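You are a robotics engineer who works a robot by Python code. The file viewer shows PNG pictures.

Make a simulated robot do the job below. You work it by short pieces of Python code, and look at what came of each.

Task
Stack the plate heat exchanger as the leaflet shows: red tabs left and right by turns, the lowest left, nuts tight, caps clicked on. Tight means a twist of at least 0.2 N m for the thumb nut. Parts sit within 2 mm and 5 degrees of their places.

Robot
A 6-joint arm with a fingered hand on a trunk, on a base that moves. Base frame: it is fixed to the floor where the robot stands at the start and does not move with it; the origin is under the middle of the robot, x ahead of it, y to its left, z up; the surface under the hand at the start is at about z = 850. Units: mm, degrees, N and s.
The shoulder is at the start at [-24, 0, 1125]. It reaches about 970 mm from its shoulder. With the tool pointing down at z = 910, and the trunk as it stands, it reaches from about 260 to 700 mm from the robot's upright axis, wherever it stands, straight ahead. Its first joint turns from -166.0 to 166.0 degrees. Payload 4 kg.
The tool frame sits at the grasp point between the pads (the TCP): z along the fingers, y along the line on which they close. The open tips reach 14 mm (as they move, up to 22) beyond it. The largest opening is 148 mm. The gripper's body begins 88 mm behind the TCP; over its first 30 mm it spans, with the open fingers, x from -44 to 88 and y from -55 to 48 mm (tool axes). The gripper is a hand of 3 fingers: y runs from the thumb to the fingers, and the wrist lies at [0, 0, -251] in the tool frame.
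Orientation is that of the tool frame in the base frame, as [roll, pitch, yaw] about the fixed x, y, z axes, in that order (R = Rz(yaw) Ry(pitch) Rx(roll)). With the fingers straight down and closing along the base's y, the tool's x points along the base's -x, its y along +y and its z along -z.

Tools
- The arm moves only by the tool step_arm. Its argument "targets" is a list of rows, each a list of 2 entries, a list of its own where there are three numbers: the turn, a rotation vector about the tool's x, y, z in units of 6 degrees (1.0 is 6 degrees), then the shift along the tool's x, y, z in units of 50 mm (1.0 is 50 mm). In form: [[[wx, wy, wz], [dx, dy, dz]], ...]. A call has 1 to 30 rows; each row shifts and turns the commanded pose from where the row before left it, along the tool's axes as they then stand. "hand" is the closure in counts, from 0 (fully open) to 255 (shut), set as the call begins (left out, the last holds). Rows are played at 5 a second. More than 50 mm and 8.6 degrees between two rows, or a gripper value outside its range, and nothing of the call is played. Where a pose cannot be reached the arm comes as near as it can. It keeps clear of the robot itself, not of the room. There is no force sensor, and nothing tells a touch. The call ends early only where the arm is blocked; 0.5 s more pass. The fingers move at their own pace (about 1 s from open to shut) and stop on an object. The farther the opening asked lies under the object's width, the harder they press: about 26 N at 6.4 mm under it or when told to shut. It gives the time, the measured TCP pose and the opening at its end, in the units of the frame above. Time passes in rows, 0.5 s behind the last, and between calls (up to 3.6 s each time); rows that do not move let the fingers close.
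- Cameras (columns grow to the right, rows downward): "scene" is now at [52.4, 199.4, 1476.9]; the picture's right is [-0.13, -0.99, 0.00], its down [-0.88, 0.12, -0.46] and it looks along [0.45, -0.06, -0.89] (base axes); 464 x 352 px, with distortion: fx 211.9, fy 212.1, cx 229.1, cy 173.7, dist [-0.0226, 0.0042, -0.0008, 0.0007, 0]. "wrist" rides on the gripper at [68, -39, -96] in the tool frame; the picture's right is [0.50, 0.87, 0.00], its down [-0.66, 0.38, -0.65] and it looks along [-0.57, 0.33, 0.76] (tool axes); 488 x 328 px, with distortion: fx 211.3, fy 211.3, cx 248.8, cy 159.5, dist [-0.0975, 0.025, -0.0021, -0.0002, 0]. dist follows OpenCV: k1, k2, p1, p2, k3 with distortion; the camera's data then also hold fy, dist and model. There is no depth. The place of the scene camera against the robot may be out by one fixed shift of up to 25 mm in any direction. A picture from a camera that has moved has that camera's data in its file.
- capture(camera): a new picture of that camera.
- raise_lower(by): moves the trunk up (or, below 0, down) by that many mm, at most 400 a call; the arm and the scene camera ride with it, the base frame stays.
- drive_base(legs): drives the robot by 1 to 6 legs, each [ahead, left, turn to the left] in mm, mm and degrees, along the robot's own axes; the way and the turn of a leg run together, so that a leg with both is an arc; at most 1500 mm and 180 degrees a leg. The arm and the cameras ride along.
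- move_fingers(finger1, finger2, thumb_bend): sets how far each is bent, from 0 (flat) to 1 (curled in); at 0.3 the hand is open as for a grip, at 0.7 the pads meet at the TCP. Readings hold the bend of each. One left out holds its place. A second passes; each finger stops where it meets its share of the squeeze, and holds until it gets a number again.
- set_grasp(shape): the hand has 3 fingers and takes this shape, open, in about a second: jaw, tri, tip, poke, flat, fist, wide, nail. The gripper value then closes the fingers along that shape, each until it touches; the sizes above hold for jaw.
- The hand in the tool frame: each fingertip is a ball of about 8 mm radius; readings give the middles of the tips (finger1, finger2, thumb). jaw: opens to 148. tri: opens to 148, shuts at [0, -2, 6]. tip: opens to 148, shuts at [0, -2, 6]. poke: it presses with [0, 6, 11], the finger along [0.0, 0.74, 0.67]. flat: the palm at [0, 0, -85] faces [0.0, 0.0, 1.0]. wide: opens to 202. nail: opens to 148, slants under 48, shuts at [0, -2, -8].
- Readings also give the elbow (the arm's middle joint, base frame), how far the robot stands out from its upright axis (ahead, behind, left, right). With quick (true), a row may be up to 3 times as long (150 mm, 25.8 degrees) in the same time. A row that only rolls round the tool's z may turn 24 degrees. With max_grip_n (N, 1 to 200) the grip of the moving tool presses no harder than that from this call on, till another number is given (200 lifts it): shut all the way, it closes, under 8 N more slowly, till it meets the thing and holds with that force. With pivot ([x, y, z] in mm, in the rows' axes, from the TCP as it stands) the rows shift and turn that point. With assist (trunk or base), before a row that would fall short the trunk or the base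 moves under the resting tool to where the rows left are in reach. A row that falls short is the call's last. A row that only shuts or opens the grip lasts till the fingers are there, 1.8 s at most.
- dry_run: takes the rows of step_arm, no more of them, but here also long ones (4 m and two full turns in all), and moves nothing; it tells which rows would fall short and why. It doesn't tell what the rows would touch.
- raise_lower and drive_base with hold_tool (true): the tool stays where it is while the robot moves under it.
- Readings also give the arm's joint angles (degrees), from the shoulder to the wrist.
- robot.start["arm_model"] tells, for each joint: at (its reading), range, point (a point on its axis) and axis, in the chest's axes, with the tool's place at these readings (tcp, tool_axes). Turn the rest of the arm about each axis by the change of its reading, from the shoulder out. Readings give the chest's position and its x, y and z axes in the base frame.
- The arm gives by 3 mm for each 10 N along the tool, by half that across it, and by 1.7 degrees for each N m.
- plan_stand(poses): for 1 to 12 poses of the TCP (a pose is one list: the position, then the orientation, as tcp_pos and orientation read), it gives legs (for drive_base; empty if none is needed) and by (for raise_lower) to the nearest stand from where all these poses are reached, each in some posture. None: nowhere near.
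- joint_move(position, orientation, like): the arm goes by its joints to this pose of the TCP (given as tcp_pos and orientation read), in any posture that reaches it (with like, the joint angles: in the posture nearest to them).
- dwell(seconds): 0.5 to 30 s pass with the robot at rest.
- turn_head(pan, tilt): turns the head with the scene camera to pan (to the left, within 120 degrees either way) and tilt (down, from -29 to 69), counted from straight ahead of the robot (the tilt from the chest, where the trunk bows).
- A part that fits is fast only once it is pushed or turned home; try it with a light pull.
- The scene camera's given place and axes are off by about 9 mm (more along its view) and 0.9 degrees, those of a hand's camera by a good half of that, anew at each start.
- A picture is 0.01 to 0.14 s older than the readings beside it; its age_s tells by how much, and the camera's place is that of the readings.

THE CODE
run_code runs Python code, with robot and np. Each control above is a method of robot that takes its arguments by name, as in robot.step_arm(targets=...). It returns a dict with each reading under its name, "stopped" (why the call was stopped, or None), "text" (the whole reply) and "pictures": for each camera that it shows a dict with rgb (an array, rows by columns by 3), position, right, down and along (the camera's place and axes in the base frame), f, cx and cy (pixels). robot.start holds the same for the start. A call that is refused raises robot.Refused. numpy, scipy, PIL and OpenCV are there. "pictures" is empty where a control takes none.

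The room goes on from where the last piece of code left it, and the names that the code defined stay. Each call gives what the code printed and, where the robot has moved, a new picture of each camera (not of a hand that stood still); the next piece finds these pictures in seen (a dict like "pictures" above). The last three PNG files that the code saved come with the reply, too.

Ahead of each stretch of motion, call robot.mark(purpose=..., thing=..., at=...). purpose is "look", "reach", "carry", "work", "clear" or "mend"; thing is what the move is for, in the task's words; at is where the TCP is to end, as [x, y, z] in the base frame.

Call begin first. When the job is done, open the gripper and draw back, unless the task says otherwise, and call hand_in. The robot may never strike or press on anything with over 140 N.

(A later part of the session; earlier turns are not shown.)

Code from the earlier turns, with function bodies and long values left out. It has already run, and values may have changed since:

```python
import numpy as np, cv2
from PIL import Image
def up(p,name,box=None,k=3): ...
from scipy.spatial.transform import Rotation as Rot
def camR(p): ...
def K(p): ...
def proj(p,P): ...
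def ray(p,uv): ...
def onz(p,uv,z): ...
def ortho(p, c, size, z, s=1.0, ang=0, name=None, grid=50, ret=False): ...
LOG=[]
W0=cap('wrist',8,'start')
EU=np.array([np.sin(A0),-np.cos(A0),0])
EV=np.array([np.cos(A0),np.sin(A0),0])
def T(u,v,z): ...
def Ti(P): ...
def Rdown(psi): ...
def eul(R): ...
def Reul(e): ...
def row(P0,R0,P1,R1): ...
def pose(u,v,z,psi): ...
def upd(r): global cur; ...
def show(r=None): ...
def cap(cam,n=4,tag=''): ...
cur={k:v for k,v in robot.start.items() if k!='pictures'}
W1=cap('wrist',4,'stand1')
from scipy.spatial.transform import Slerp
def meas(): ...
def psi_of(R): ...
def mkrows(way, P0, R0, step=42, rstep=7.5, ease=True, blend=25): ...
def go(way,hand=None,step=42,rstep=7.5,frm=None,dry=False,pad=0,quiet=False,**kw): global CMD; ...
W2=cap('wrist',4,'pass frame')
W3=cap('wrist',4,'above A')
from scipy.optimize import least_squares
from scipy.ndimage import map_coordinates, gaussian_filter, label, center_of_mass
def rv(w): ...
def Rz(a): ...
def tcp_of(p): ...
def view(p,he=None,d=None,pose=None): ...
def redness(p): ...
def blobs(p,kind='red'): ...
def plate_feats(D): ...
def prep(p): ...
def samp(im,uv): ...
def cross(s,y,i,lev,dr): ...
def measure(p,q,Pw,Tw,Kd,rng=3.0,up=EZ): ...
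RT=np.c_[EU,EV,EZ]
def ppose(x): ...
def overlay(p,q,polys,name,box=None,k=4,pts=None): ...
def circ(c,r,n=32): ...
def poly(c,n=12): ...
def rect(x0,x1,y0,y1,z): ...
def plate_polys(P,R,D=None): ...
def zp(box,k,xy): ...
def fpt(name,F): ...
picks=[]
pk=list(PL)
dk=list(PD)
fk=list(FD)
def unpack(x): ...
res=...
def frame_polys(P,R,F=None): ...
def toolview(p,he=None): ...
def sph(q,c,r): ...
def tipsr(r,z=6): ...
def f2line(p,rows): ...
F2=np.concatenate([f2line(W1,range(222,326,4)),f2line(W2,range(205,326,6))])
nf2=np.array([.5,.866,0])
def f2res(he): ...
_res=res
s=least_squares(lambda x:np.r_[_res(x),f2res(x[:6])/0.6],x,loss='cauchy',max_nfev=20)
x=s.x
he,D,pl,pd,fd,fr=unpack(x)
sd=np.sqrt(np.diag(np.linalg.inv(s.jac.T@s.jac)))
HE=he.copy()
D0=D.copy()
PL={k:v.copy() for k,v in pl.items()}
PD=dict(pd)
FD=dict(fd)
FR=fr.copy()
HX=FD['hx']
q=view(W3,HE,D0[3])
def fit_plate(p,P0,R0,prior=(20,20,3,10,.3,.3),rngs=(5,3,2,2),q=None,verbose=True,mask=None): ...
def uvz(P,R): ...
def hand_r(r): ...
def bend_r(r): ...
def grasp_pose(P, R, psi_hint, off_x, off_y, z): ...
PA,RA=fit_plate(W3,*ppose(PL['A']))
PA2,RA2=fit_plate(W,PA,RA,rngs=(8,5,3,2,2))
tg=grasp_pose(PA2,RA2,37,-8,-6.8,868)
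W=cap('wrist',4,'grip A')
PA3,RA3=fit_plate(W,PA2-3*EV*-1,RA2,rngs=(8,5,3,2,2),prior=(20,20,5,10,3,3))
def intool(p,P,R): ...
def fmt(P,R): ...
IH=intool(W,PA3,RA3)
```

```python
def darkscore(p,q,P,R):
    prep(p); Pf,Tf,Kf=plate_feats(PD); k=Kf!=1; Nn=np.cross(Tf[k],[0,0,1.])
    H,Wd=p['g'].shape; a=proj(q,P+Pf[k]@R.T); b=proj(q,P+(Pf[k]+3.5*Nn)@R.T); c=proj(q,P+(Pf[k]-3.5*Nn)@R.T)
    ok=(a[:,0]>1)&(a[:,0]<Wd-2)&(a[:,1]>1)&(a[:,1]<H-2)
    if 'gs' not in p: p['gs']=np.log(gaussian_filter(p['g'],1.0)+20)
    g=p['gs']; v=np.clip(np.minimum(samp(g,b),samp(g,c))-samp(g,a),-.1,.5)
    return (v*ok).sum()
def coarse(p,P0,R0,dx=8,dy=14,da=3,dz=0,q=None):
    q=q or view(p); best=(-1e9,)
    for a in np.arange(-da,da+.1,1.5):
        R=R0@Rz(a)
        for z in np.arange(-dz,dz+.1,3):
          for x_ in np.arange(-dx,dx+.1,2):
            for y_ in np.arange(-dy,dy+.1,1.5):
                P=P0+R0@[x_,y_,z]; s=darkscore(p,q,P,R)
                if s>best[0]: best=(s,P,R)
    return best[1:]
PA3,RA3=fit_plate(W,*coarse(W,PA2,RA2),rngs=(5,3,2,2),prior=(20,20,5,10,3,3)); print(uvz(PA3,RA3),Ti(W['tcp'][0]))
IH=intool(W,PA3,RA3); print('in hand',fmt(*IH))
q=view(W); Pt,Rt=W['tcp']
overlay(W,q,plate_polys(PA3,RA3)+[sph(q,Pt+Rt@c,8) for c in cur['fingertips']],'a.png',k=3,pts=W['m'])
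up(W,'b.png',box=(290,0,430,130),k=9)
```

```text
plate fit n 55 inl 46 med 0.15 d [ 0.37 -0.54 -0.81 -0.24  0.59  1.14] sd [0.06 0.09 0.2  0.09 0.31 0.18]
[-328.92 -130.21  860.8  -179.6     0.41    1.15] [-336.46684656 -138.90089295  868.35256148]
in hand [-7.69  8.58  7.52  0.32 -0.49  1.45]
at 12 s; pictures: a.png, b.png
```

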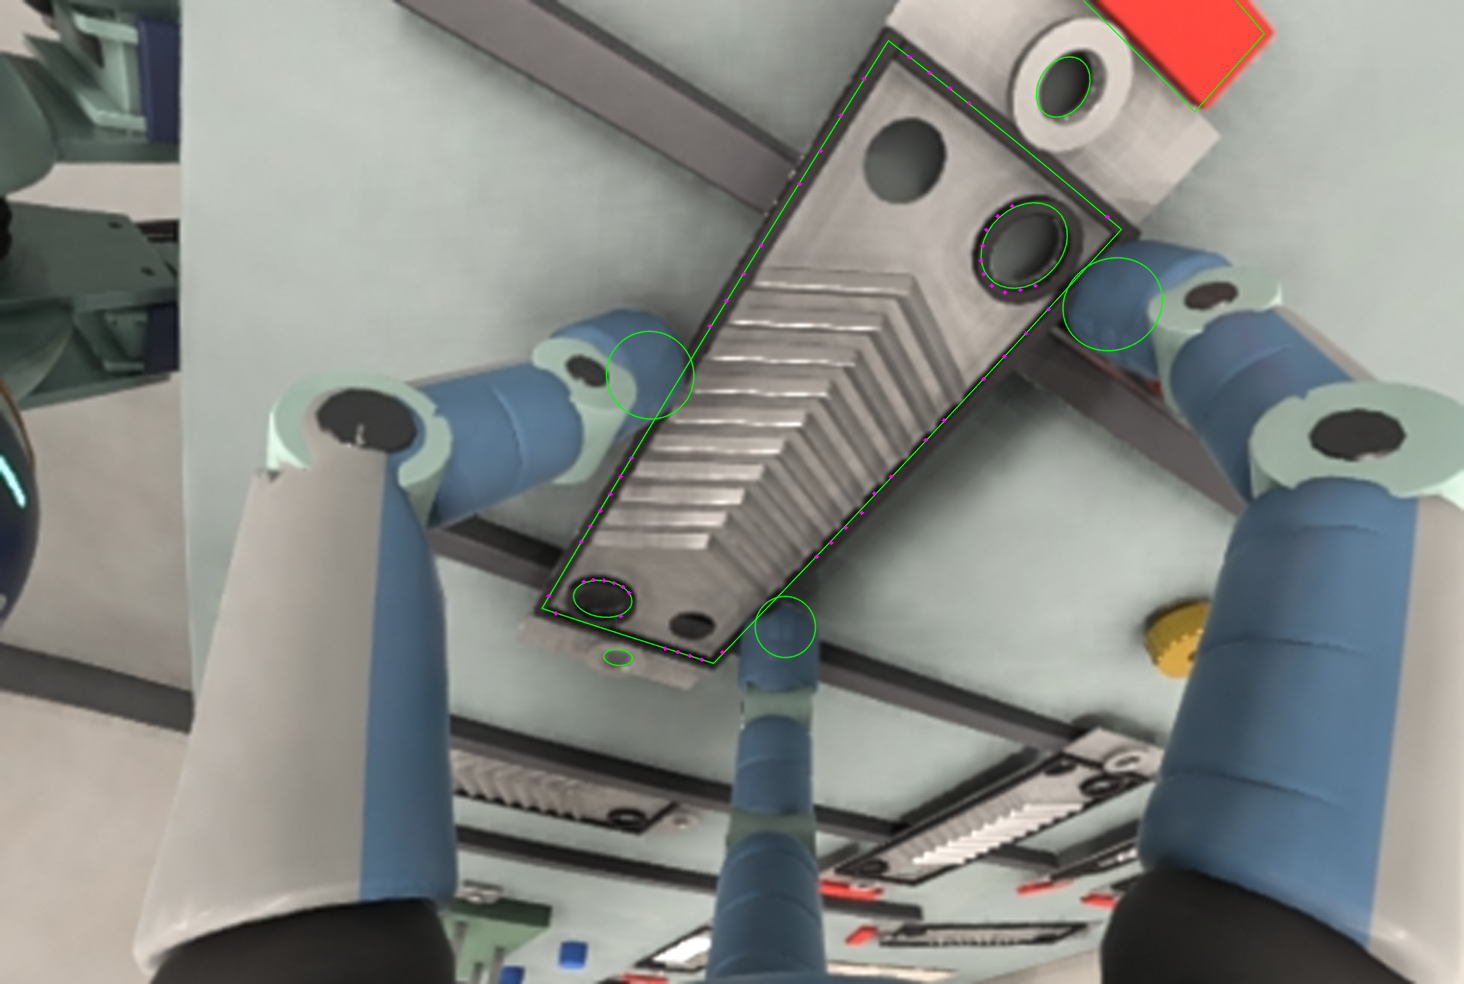

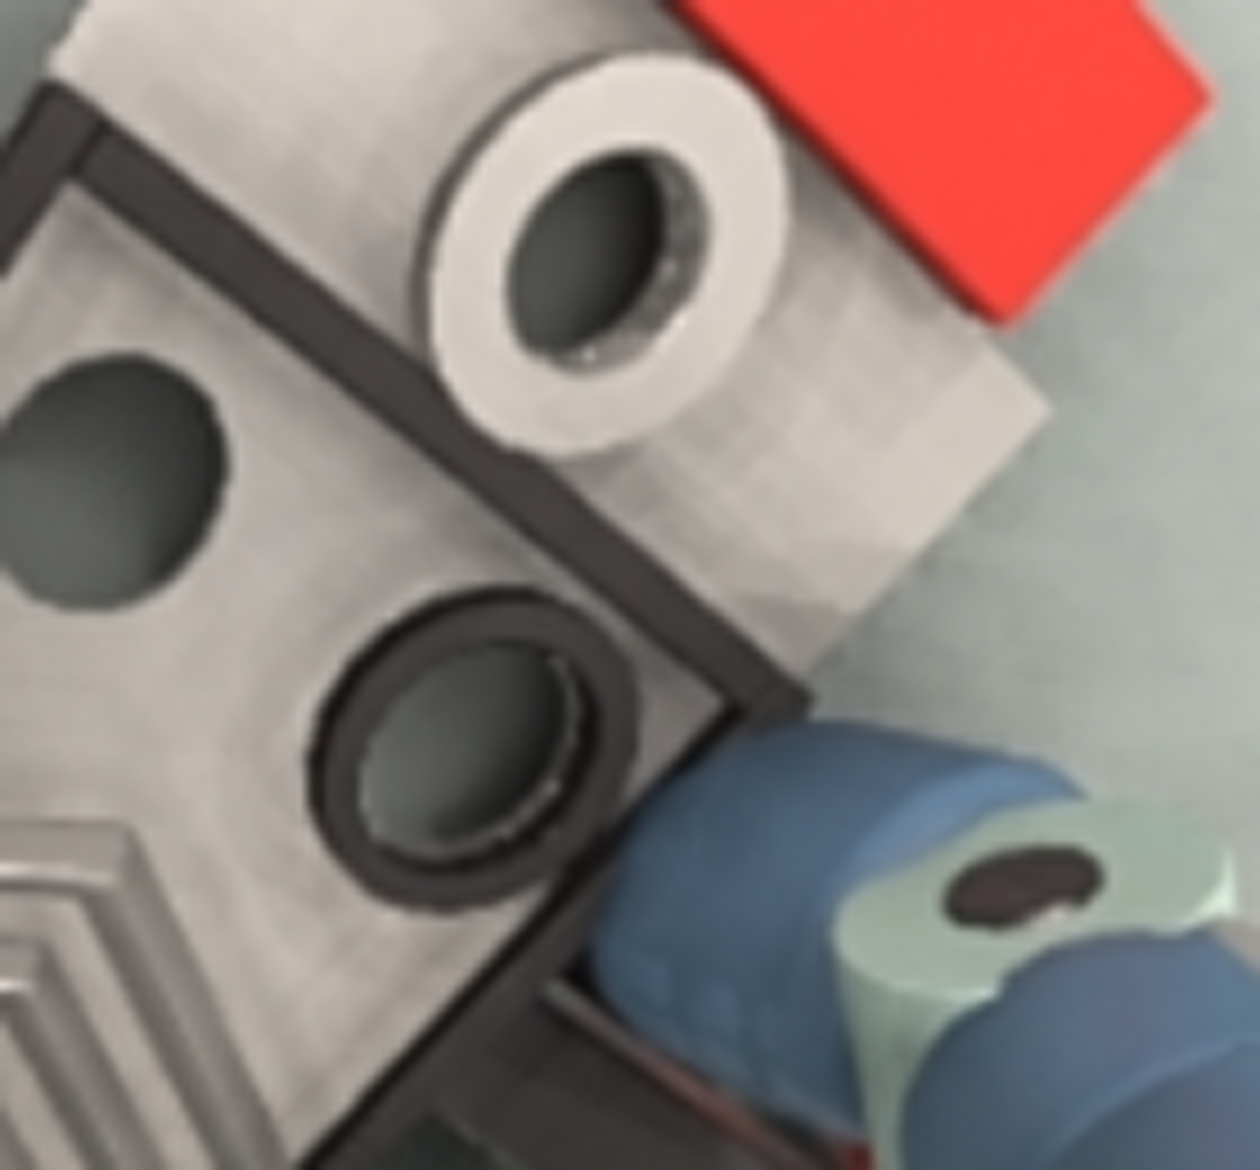

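```python
Pt,Rt=W['tcp']
robot.mark(purpose='carry',thing='first plate',at=list(T(146,-104,945)))
go((Pt+[0,0,45],Rt),frm=W['tcp'],step=14)
W=cap('wrist',4,'lift A')
def held(p,IH,co=True,**kw):
    Pt,Rt=view(p) and p['tcp']; P,R=Pt+Rt@IH[0],Rt@IH[1]
    if co: P,R=coarse(p,P,R,4,6,1.5)
    P,R=fit_plate(p,P,R,rngs=(4,3,2,2),prior=(20,20,8,10,6,6),**kw); ih=intool(p,P,R); print('in hand',fmt(*ih),'world',uvz(P,R)); return P,R,ih
P,R,IH=held(W,IH)
overlay(W,view(W),plate_polys(P,R),'a.png',k=3,pts=W['m'])
```

```text
t 13.4 stopped None tcp [108.0, 384.4, 911.5] uvz [-335.  -138.2  911.5] ori [179.9, 0.2, 127.9] w 66.1 fingers bend [0.38, 0.38, 0.61] 
 tips [[55.3, 40.8, 4.8], [-53.7, 40.4, 5.0], [0.1, -19.1, 3.1]] 
 q [-39.6, 17.9, 0.0, 128.7, -10.7, 28.0, 47.3] base [32.5, 31.8, 36.5] chest [-14.2, 1.7, 1128.5]
 err uvz [ 1.43  0.7  -1.85] rot [-0.38 -0.32  0.18]
plate fit n 64 inl 51 med 0.16 d [ 0.13  0.8  -0.15  0.32  9.67 -1.26] sd [0.05 0.08 0.14 0.07 0.25 0.1 ]
in hand [ -7.58  12.28   7.7    0.12 -10.17   0.19] world [-327.54 -125.43  904.92 -179.29   10.14    0.41]
at 13 s; pictures: scene, wrist, a.png
```

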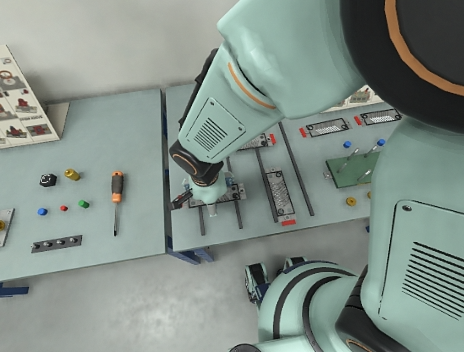

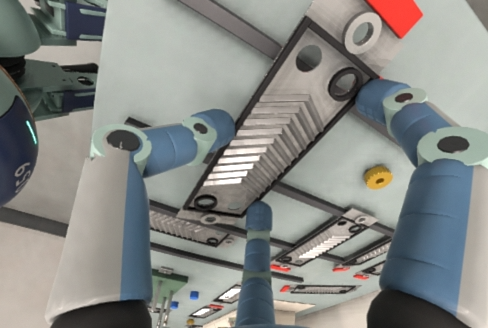

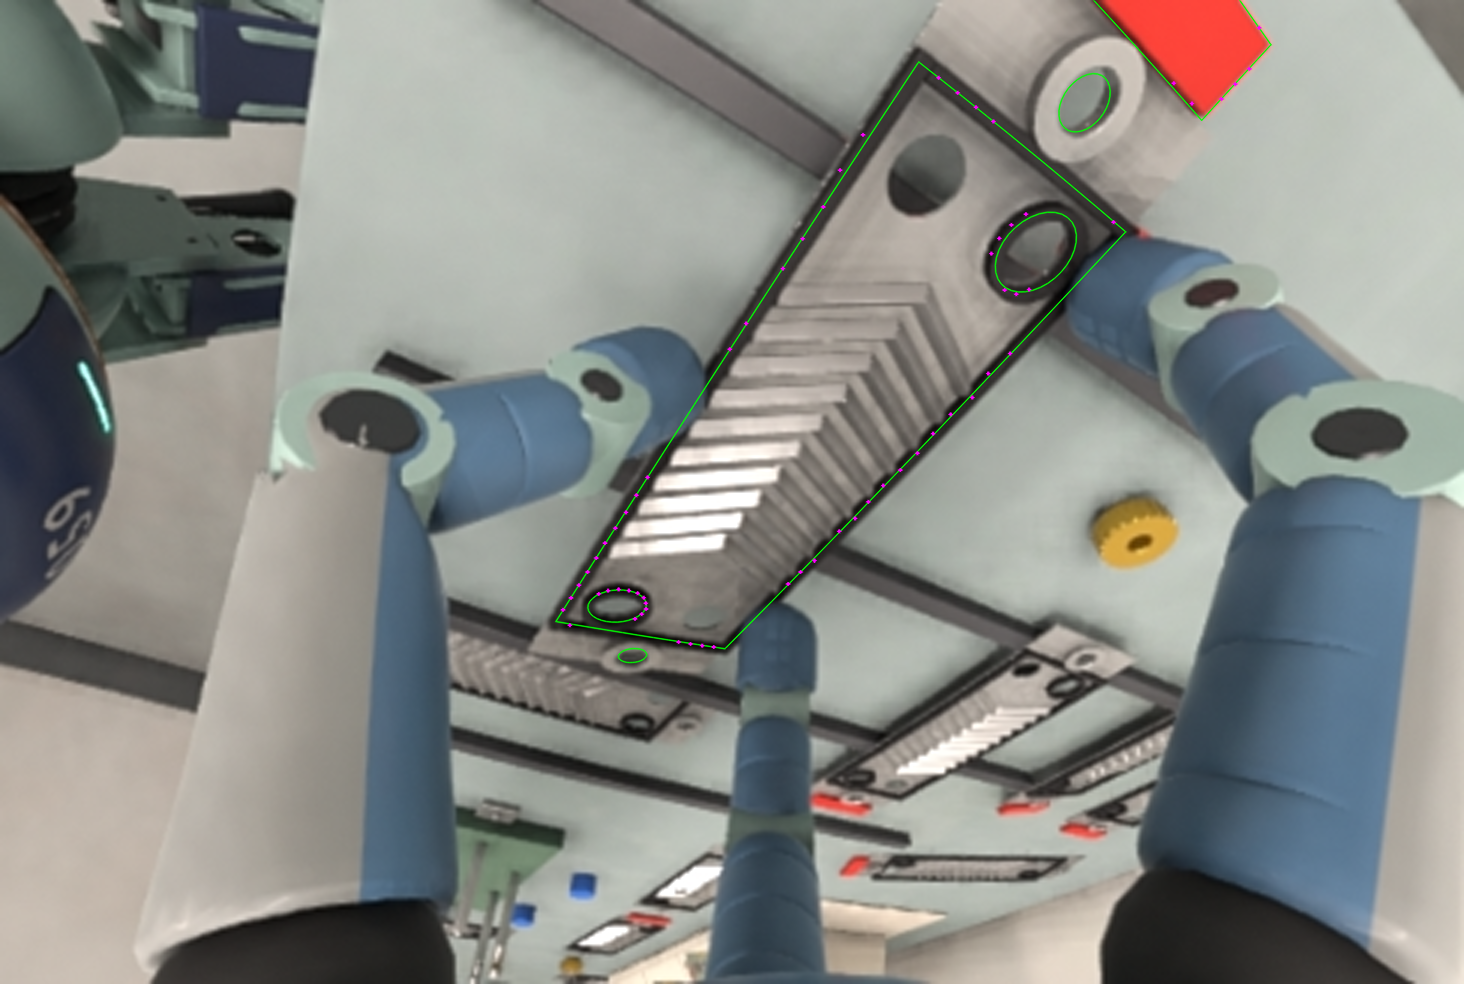

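```python
def rectify(p,q,P,R,size=(230,90),s=6,z=0,name=None):
    Wd,H=int(size[0]*s),int(size[1]*s); xx,yy=np.meshgrid((np.arange(Wd)-Wd/2)/s,(H/2-np.arange(H))/s)
    uv=proj(q,P+np.dstack([xx,yy,np.full_like(xx,z)])@R.T).astype(np.float32)
    im=cv2.remap(np.ascontiguousarray(p['rgb']),uv[...,0],uv[...,1],cv2.INTER_CUBIC)
    for l in plate_polys(np.zeros(3),np.eye(3)): cv2.polylines(im,[np.round(np.c_[Wd/2+l[:,0]*s,H/2-l[:,1]*s]*16).astype(np.int32)],False,(0,255,0),1,cv2.LINE_AA,4)
    return im
Wg=[p for p in LOG if p['tag']=='grip A'][0]; Wp=[p for p in LOG if p['tag']=='pre A'][0]
Image.fromarray(np.vstack([rectify(W,view(W),P,R),rectify(Wg,view(Wg),PA3,RA3),rectify(Wp,view(Wp),PA2,RA2)])).save('a.png')
q=view(W); Pt,Rt=W['tcp']
overlay(W,q,[sph(q,Pt+Rt@c,8) for c in cur['fingertips']],'b.png',box=(170,60,420,240),k=6)
S=cap('scene',4); up(S,'c.png',box=(160,150,270,235),k=10)
```

```text
at 13 s; pictures: a.png, b.png, c.png
```

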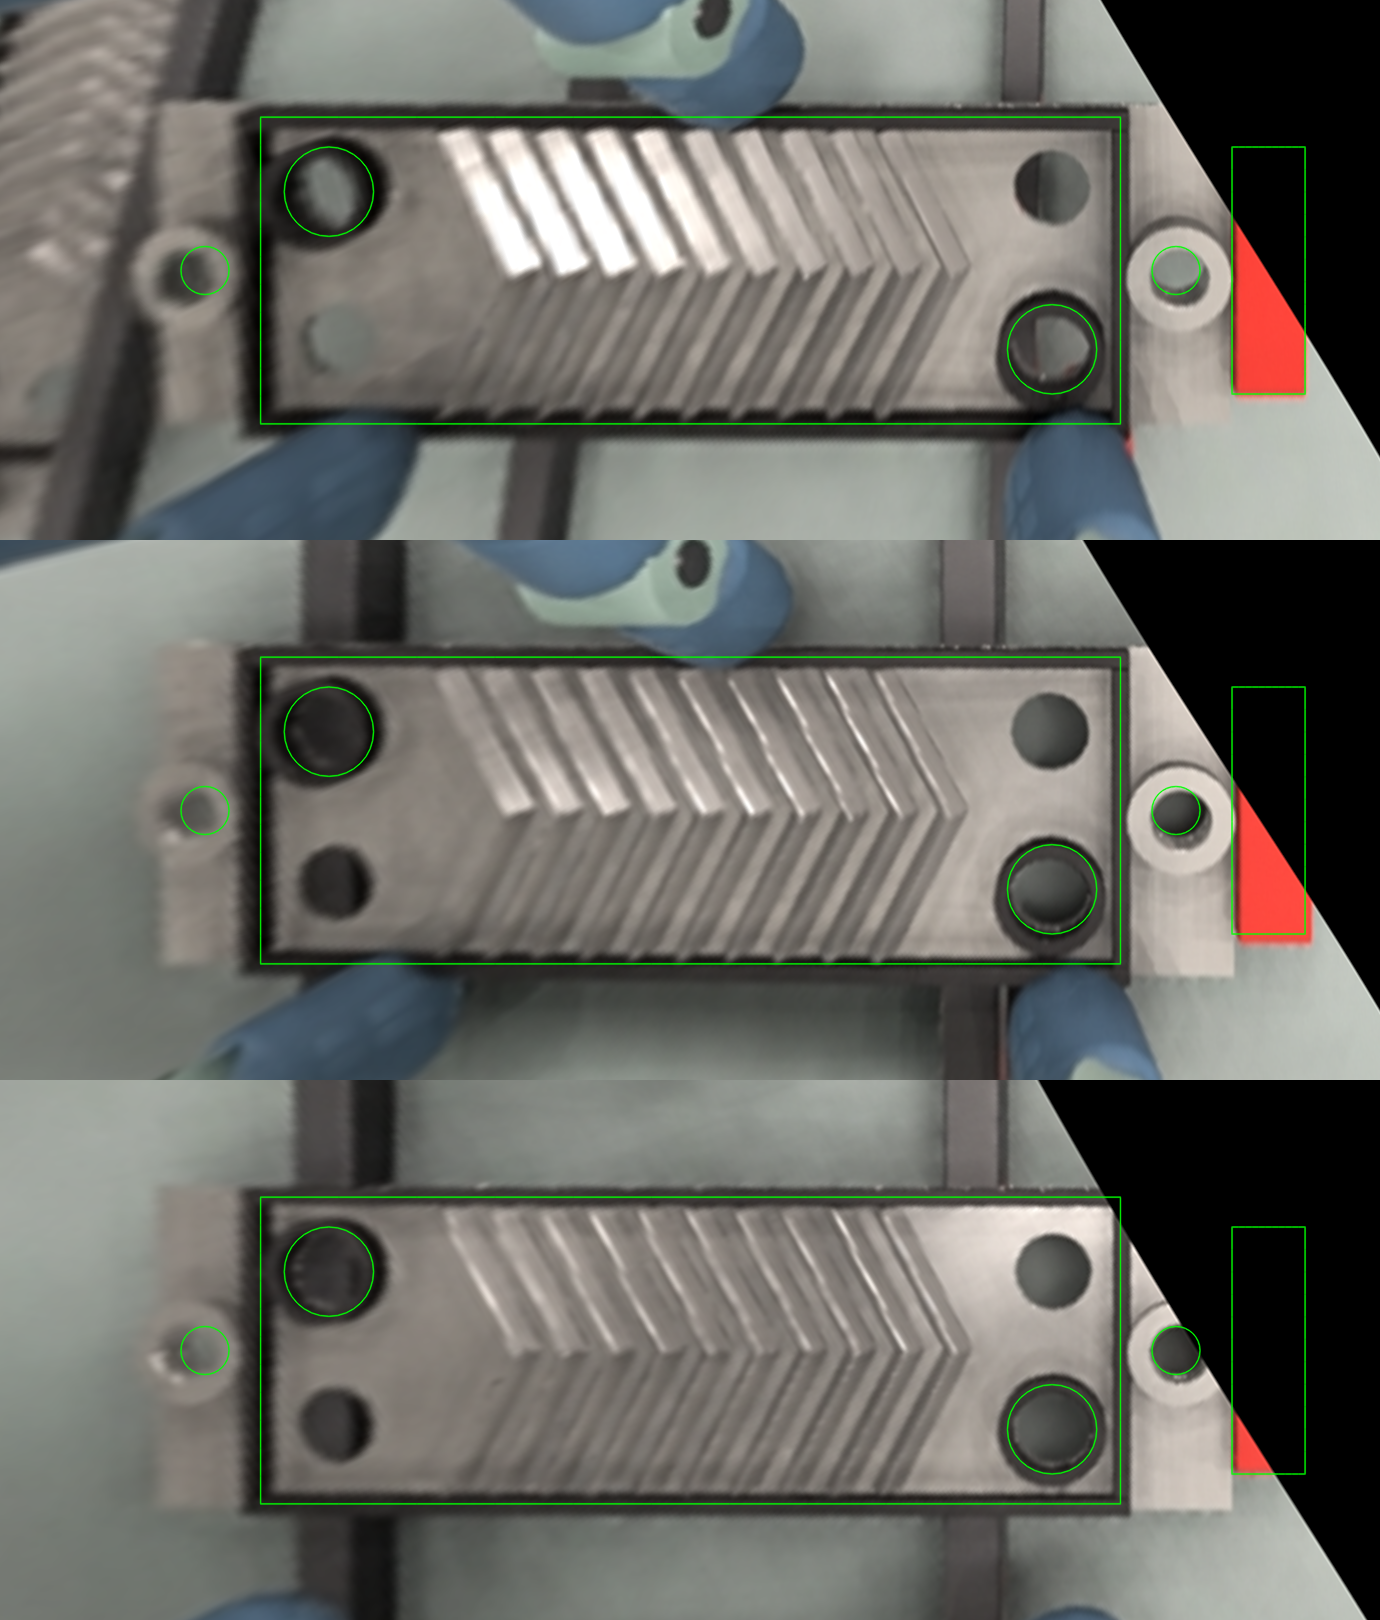

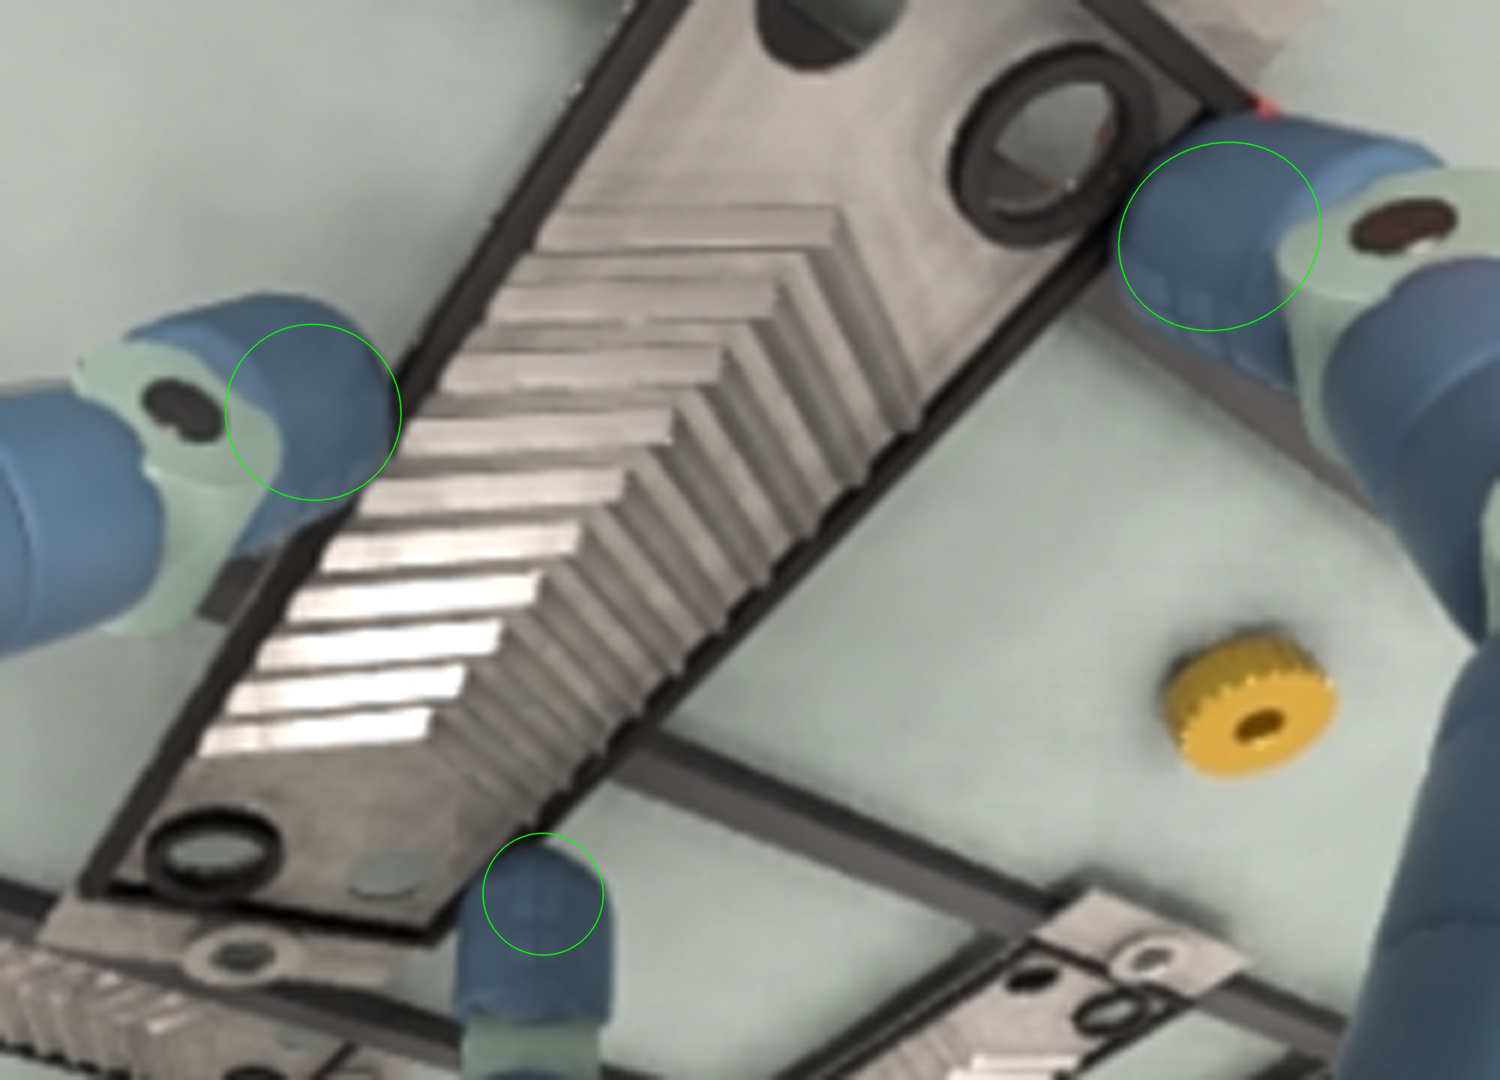

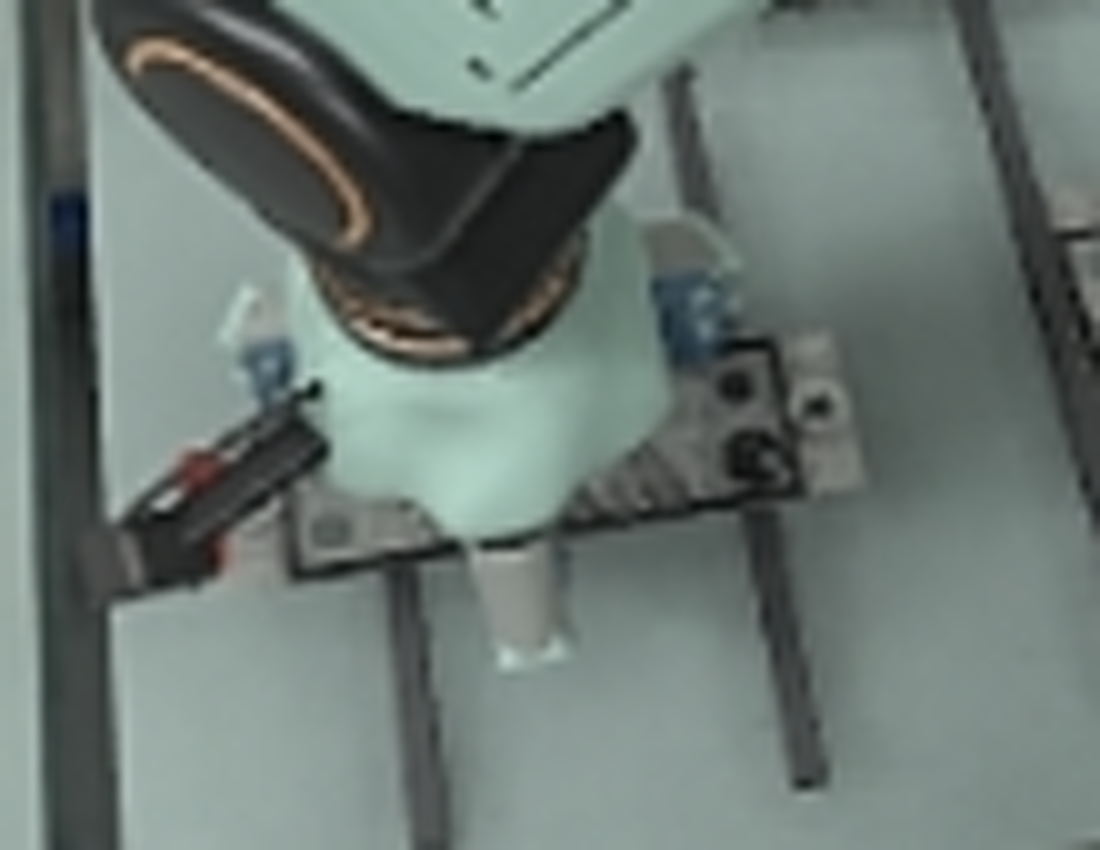

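```python
Wa=cap('wrist',4,'lift A2'); print(np.abs(Wa['rgbf']-W['rgbf']).mean()); held(Wa,IH,co=False)
r=upd(robot.dwell(seconds=1.0)); show()
Wb=cap('wrist',4,'lift A3'); print(np.abs(Wb['rgbf']-W['rgbf']).mean()); P,R,IH=held(Wb,IH,co=False)
```

```text
7.26677
plate fit n 64 inl 50 med 0.16 d [-0.01 -0.    0.01 -0.   -0.02 -0.01] sd [0.05 0.1  0.13 0.07 0.26 0.09]
in hand [ -7.59  12.29   7.7    0.12 -10.15   0.18] world [-327.53 -125.43  904.93 -179.29   10.12    0.4 ]
t 14.4 stopped None tcp [108.0, 384.3, 911.4] uvz [-335.  -138.3  911.4] ori [179.9, 0.2, 127.8] w 66.1 fingers bend [0.38, 0.38, 0.61] 
 tips [[55.3, 40.8, 4.8], [-53.7, 40.4, 5.0], [0.1, -19.1, 3.1]] 
 q [-39.5, 17.9, 0.0, 128.7, -10.7, 28.0, 47.3] base [32.5, 31.8, 36.5] chest [-14.2, 1.7, 1128.5]
1.4202715
plate fit n 64 inl 51 med 0.16 d [-0.01 -0.02  0.   -0.01  0.01 -0.  ] sd [0.05 0.1  0.13 0.07 0.25 0.09]
in hand [ -7.59  12.3    7.7    0.13 -10.18   0.19] world [-327.38 -125.48  904.77 -179.35   10.16    0.42]
at 14 s; pictures: scene, wrist
```

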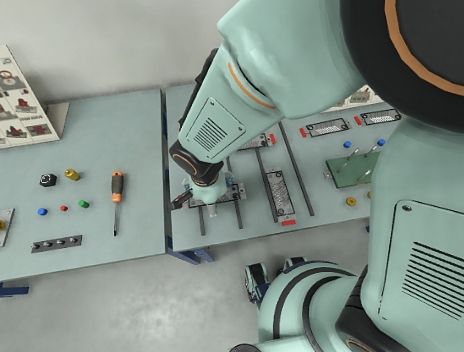

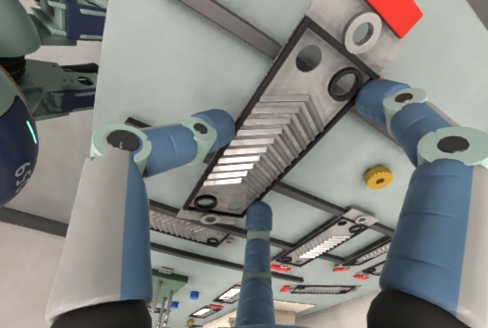

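```python
def tool_for(IH,Pp,Rp): Rt=Rp@IH[1].T; return Pp-Rt@IH[0],Rt
def plate_goal(left,z,fr=None):
    P,R=ppose(FR) if fr is None else fr
    return P+R@[0,0,z],R@Rz(180 if left else 0)
tg=tool_for(IH,*plate_goal(True,80)); print(Ti(tg[0]),eul(tg[1]))
mid=(T(-150,-125,965),Slerp([0,1],Rot.from_matrix([Wb['tcp'][1],tg[1]]))(0.4).as_matrix())
way=[mid,(tg[0]+[0,0,10]-60*EU,tg[1]),tg]
go(way,dry=True)
robot.mark(purpose='carry',thing='first plate',at=list(tool_for(IH,*plate_goal(True,10))[0]))
go(way,frm=Wb['tcp'],step=35)
W=cap('wrist',4,'A over frame'); P,R,IH=held(W,IH)
overlay(W,view(W),plate_polys(P,R)+frame_polys(*ppose(FR)),'a.png',k=3,pts=W['m'])
```

```text
[ 146.91382733 -109.55895837  951.3503327 ] [169.82524845  -0.16731633 127.75574012]
13 every row is in reach
t 18.0 stopped None tcp [421.8, 18.3, 952.1] uvz [ 146.2 -107.9  952.1] ori [169.7, -0.6, 128.1] w 65.7 fingers bend [0.38, 0.38, 0.61] 
 tips [[55.3, 40.8, 4.8], [-53.7, 40.4, 5.0], [0.1, -19.1, 3.1]] 
 q [42.0, 13.2, 0.0, 127.8, 26.9, 28.7, -66.4] base [32.5, 31.8, 36.5] chest [-14.0, 1.6, 1128.5]
 err uvz [-0.72  1.65  0.75] rot [0.42 0.17 0.34]
plate fit n 67 inl 58 med 0.19 d [-0.02 -0.04  0.04  0.01  0.55 -0.15] sd [0.06 0.12 0.16 0.08 0.24 0.1 ]
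in hand [ -7.61  12.35   7.67   0.14 -10.72   0.05] world [ 153.46  -94.64  947.54 -179.09    0.47   -0.53]
at 18 s; pictures: scene, wrist, a.png
```

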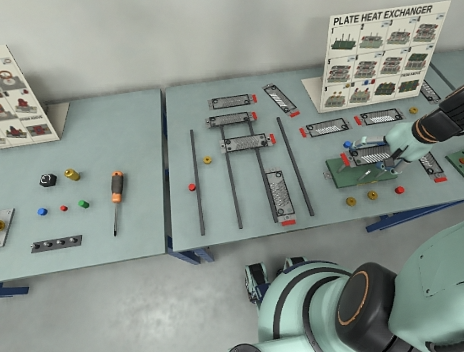

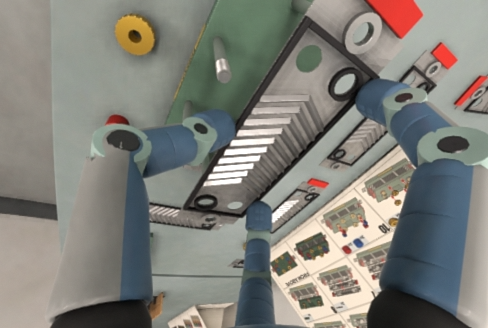

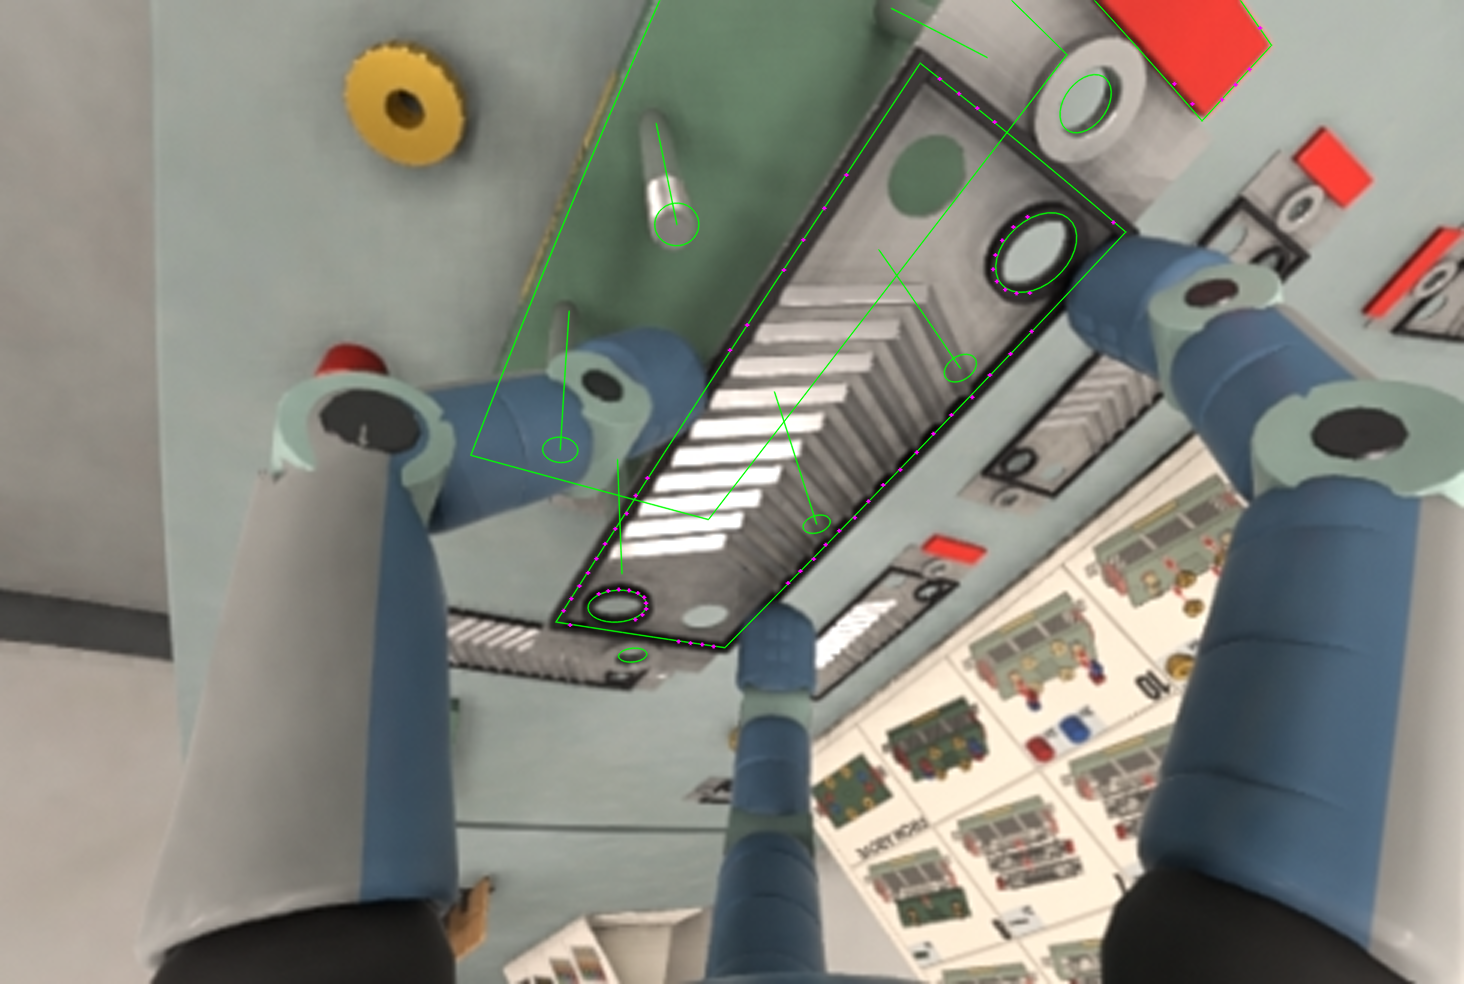

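```python
def frame_feats(F):
    P=[];Tn=[];Kd=[]
    for t in np.linspace(-.94,.94,20):
        if abs(t)>.4: P.append([t*F['L'],-F['W'],0]);Tn.append([1,0,0]);Kd.append(3)
        P.append([t*F['L'],F['W'],0]);Tn.append([-1,0,0]);Kd.append(3)
    for t in np.linspace(-.9,.9,12):
        if abs(t)>.35:
            P.append([F['L'],t*F['W'],0]);Tn.append([0,1,0]);Kd.append(3)
            P.append([-F['L'],t*F['W'],0]);Tn.append([0,-1,0]);Kd.append(3)
    return np.array(P,float),np.array(Tn,float),np.array(Kd)
up(W,'a.png',box=(165,0,325,130),k=9)
up(W,'b.png',box=(100,0,170,70),k=12)
Wf=W
```

```text
at 18 s; pictures: a.png, b.png
```

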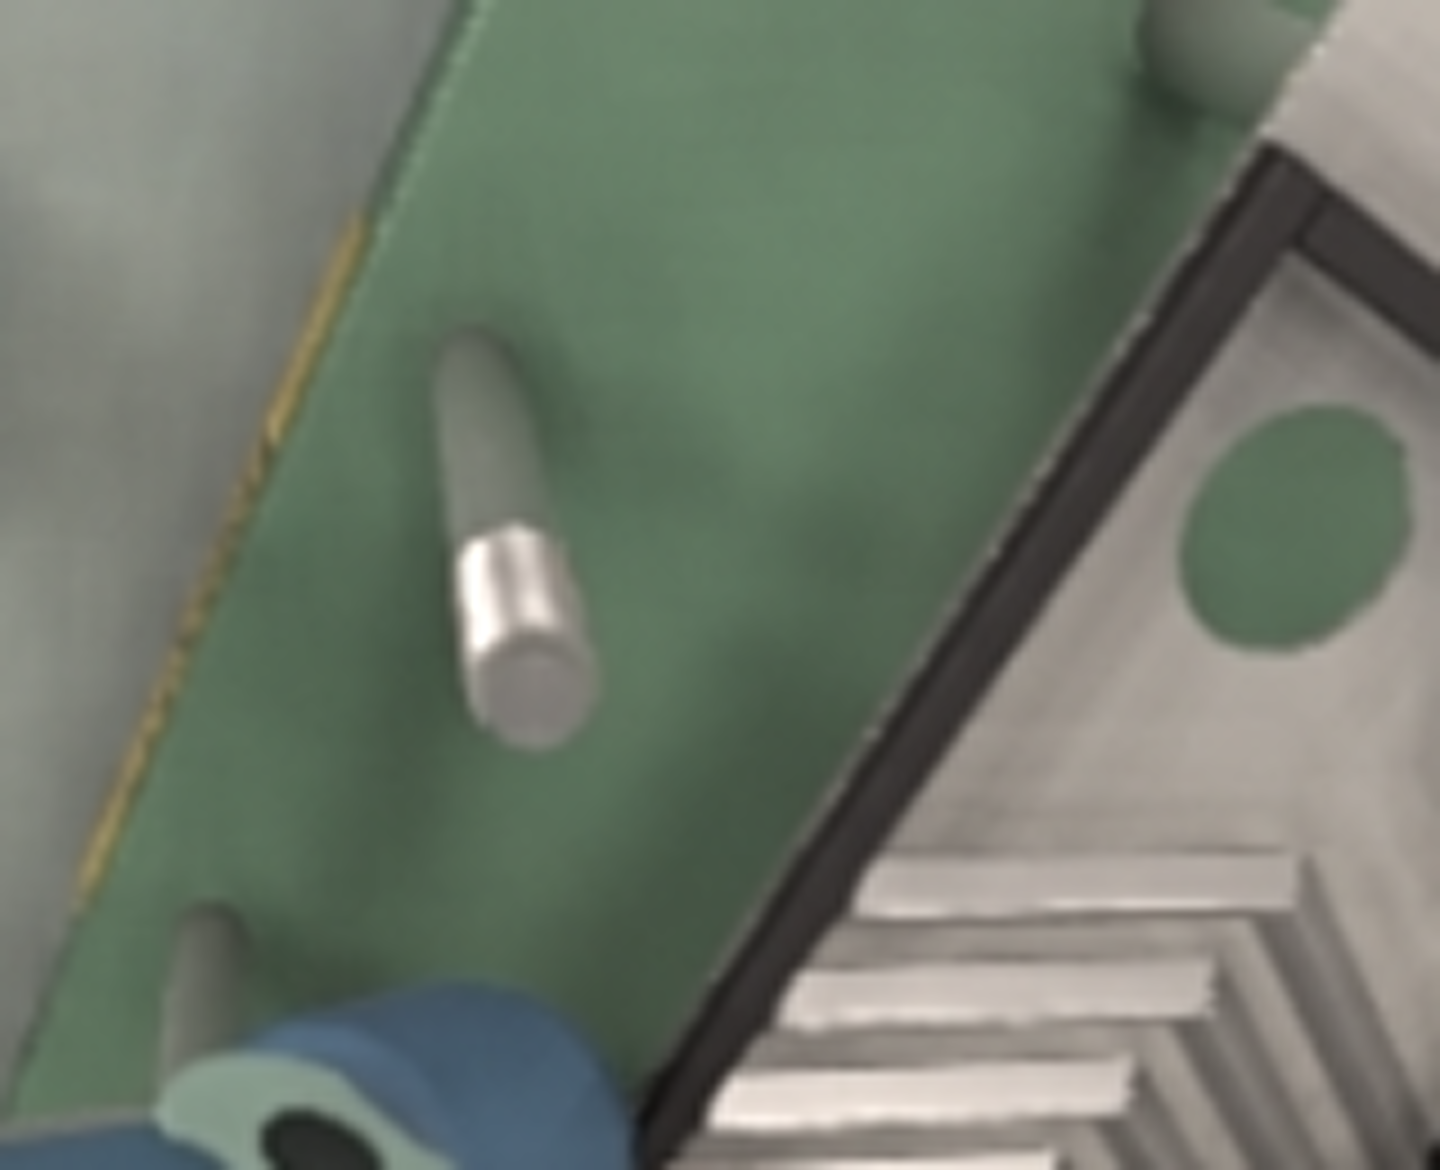

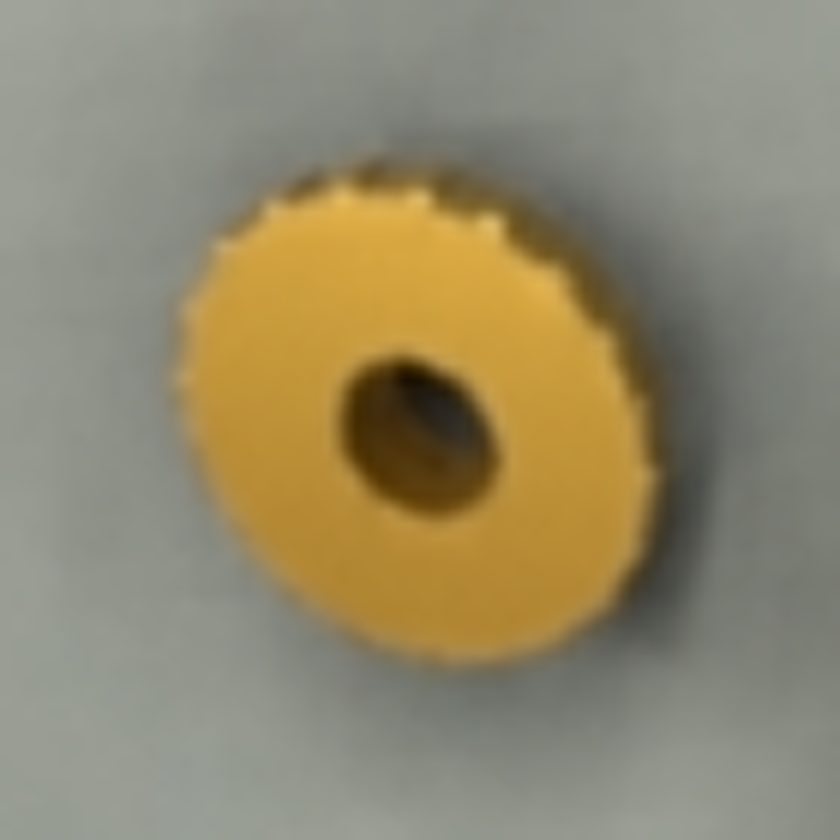

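```python
Ws=[W0,W1,W2,W3,Wp,Wf]
use={0:'BCEFGHJI',1:'ABCDEFGJ',2:'BFGHJ',3:'ABCDEJ',4:'ABEJ',5:'FGH'}
for nm,xy in dict(bFLt=(533,697),bFL0=(478,372),bFR0=(212,940),pL0=(1192,42)).items(): picks.append((5,nm,zp((165,0),9,xy)))
free=[(5,'n2',zp((100,0),12,(419,437))),(2,'n1',zp((145,70),8,(302,150))),(2,'n2',zp((145,70),8,(214,490))),(0,'n1',zp((130,30),6,(1079,202))),(0,'n2',zp((130,30),6,(859,250)))]
FP={'n1':np.array([75,-197,862.]),'n2':np.array([148,-189,862.])}
PL['C']=np.array([-232,184,858,1,-12,0.]); DV=np.vstack([D0,np.zeros((2,6))])
def bundle(its=(3,2,2),fview=(0,1,2,5)):
    global HE,DV,PL,PD,FD,FR,HX,FP
    n=len(Ws); fpk=list(FP)
    def unpack(x):
        he=x[:6]; D=x[6:6+6*n].reshape(n,6); o=6+6*n
        pl=dict(zip(pk,x[o:o+60].reshape(10,6))); o+=60
        pd=dict(zip(dk,x[o:o+len(dk)])); o+=len(dk)
        fd=dict(zip(fk,x[o:o+len(fk)])); o+=len(fk)
        return he,D,pl,pd,fd,x[o:o+6],dict(zip(fpk,x[o+6:].reshape(-1,3)))
    x=np.r_[HE,DV.ravel(),np.array([PL[k] for k in pk],float).ravel(),list(PD.values()),list(FD.values()),FR,np.ravel(list(FP.values()))]; xi=x.copy()
    for g in its:
        he,D,pl,pd,fd,fr,fp=unpack(x); Pf,Tf,Kf=plate_feats(pd); M=[]; MF=[]
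        for i,p in enumerate(Ws):
            q=view(p,he,D[i])
            for k in use[i]:
                P,R=ppose(pl[k]); m=measure(p,q,P+Pf@R.T,Tf@R.T,Kf,rng=g)
                if len(m[0]): M.append((i,k,m))
        def res(x):
            he,D,pl,pd,fd,fr,fp=unpack(x); Pf=plate_feats(pd)[0]; qs=[view(p,he,D[i]) for i,p in enumerate(Ws)]; r=[]
            ps={k:ppose(v) for k,v in pl.items()}
            for i,k,m in M:
                P,R=ps[k]; r.append(((proj(qs[i],P+Pf[m[0]]@R.T)-m[1])*m[2]).sum(1)/0.4)
            P,R=ppose(fr)
            for i,nm,uv in picks: r.append((proj(qs[i],P+R@fpt(nm,fd))-uv)/0.4)
            for i,nm,uv in free: r.append((proj(qs[i],T(*fp[nm]))-uv)/0.3)
            zt=np.array([pl[k][2] for k in 'DEFGHJI'])
            r+=[f2res(he)/1.2,he/[4,4,4,.4,.4,.4],(D/[.6,.6,.6,.1,.1,.1]).ravel(),(zt-zt.mean())/.05,[(pl['A'][2]-pl['B'][2])/.05,pl['C'][5]/.1],np.array([pl[k][4:] for k in 'ABDEFGHJI']+[fr[4:]]).ravel()/.05,(x[6+6*n:]-xi[6+6*n:])/30]
            return np.concatenate(r)
        s=least_squares(res,x,loss='soft_l1' if g>=3 else 'cauchy',max_nfev=12); x=s.x; print(sum(len(m[2][0]) for m in M),round(s.cost,1))
    he,D,pl,pd,fd,fr,fp=unpack(x); sd=np.sqrt(np.diag(np.linalg.inv(s.jac.T@s.jac)))
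    print(he.round(2),sd[:6].round(2));print(D.round(2))
    for k in pk: print(k,pl[k].round(1))
    print({k:round(float(v),2) for k,v in pd.items()},{k:round(float(v),2) for k,v in fd.items()},fr.round(2),fp)
    HE=he.copy();DV=D.copy();PL={k:v.copy() for k,v in pl.items()};PD=dict(pd);FD=dict(fd);FR=fr.copy();HX=FD['hx'];FP=dict(fp)
    P,R=ppose(FR); print([(i,nm,(proj(view(Ws[i],HE,DV[i]),P+R@fpt(nm,FD))-uv).round(1).tolist()) for i,nm,uv in picks if i>=5])
bundle()
P,R,IH=held(Wf,IH,co=False)
q=view(Wf,HE,DV[5]); Pt=Wf['tcp'][0]+DV[5,:3]; Rt=rv(DV[5,3:])@Wf['tcp'][1]
overlay(Wf,q,plate_polys(Pt+Rt@IH[0],Rt@IH[1])+frame_polys(*ppose(FR))+sum([plate_polys(*ppose(PL[k])) for k in 'EFGH'],[]),'a.png',k=3)
```

```text
1064 358.1
1048 165.3
1040 148.3
[-5.92 -0.21  0.65 -0.47 -0.04 -0.51] [0.8  0.51 3.56 0.07 0.08 0.14]
[[-0.67 -0.09  0.18  0.02  0.01 -0.02]
 [-2.19  0.03  0.23 -0.01  0.02 -0.01]
 [ 0.51  0.34  0.17  0.04 -0.05  0.14]
 [ 0.35 -0.92 -0.18 -0.06 -0.01 -0.12]
 [-0.11 -0.01 -0.08 -0.01  0.09  0.  ]
 [ 0.    0.09 -0.86 -0.12  0.    0.05]]
A [-329.3 -145.2  861.3  180.5   -0.     0. ]
B [-194.7   66.1  861.3    0.8    0.7    0. ]
C [-231.3  174.6  863.7   -0.7   -5.4    0. ]
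D [-212.7  275.1  852.7   -0.5   -0.     0. ]
E [-18.2 258.7 852.7 -69.   -0.    0. ]
F [113.9  88.2 852.7 184.9  -0.    0. ]
G [333.2 102.5 852.7 181.7  -0.   -0. ]
H [395.7 -78.3 852.7 -89.7  -0.   -0. ]
J [-125.4 -130.1  852.7  -89.2    0.    -0. ]
I [580.  215.  852.7  90.   -0.    0. ]
{'a': 71.56, 'b': 25.5, 'c': 60.17, 'd': 13.12, 'r': 7.64, 't0': 90.24, 't1': 102.27, 'tw': 20.62, 'tz': 0.32} {'L': 98.76, 'W': 48.57, 'hx': 80.92, 'hp': 52.53, 'bx': 29.93, 'by': 37.56, 'hb': 63.16} [154.16 -97.09 866.01   0.54  -0.     0.01] {'n1': array([  77.02275677, -197.48208414,  864.09802973]), 'n2': array([ 149.8756012 , -188.98188281,  864.08493991])}
[(5, 'bFLt', [0.1, -0.9]), (5, 'bFL0', [-0.3, -0.0]), (5, 'bFR0', [0.2, -0.2]), (5, 'pL0', [-0.6, -1.9])]
plate fit n 67 inl 64 med 0.15 d [ 0.56  0.29 -0.36 -0.03  0.09 -0.  ] sd [0.05 0.1  0.12 0.08 0.2  0.09]
in hand [ -7.05  12.     7.98   0.17 -10.81   0.05] world [ 152.9   -94.94  947.19 -179.11    0.56   -0.53]
at 18 s; pictures: a.png
```

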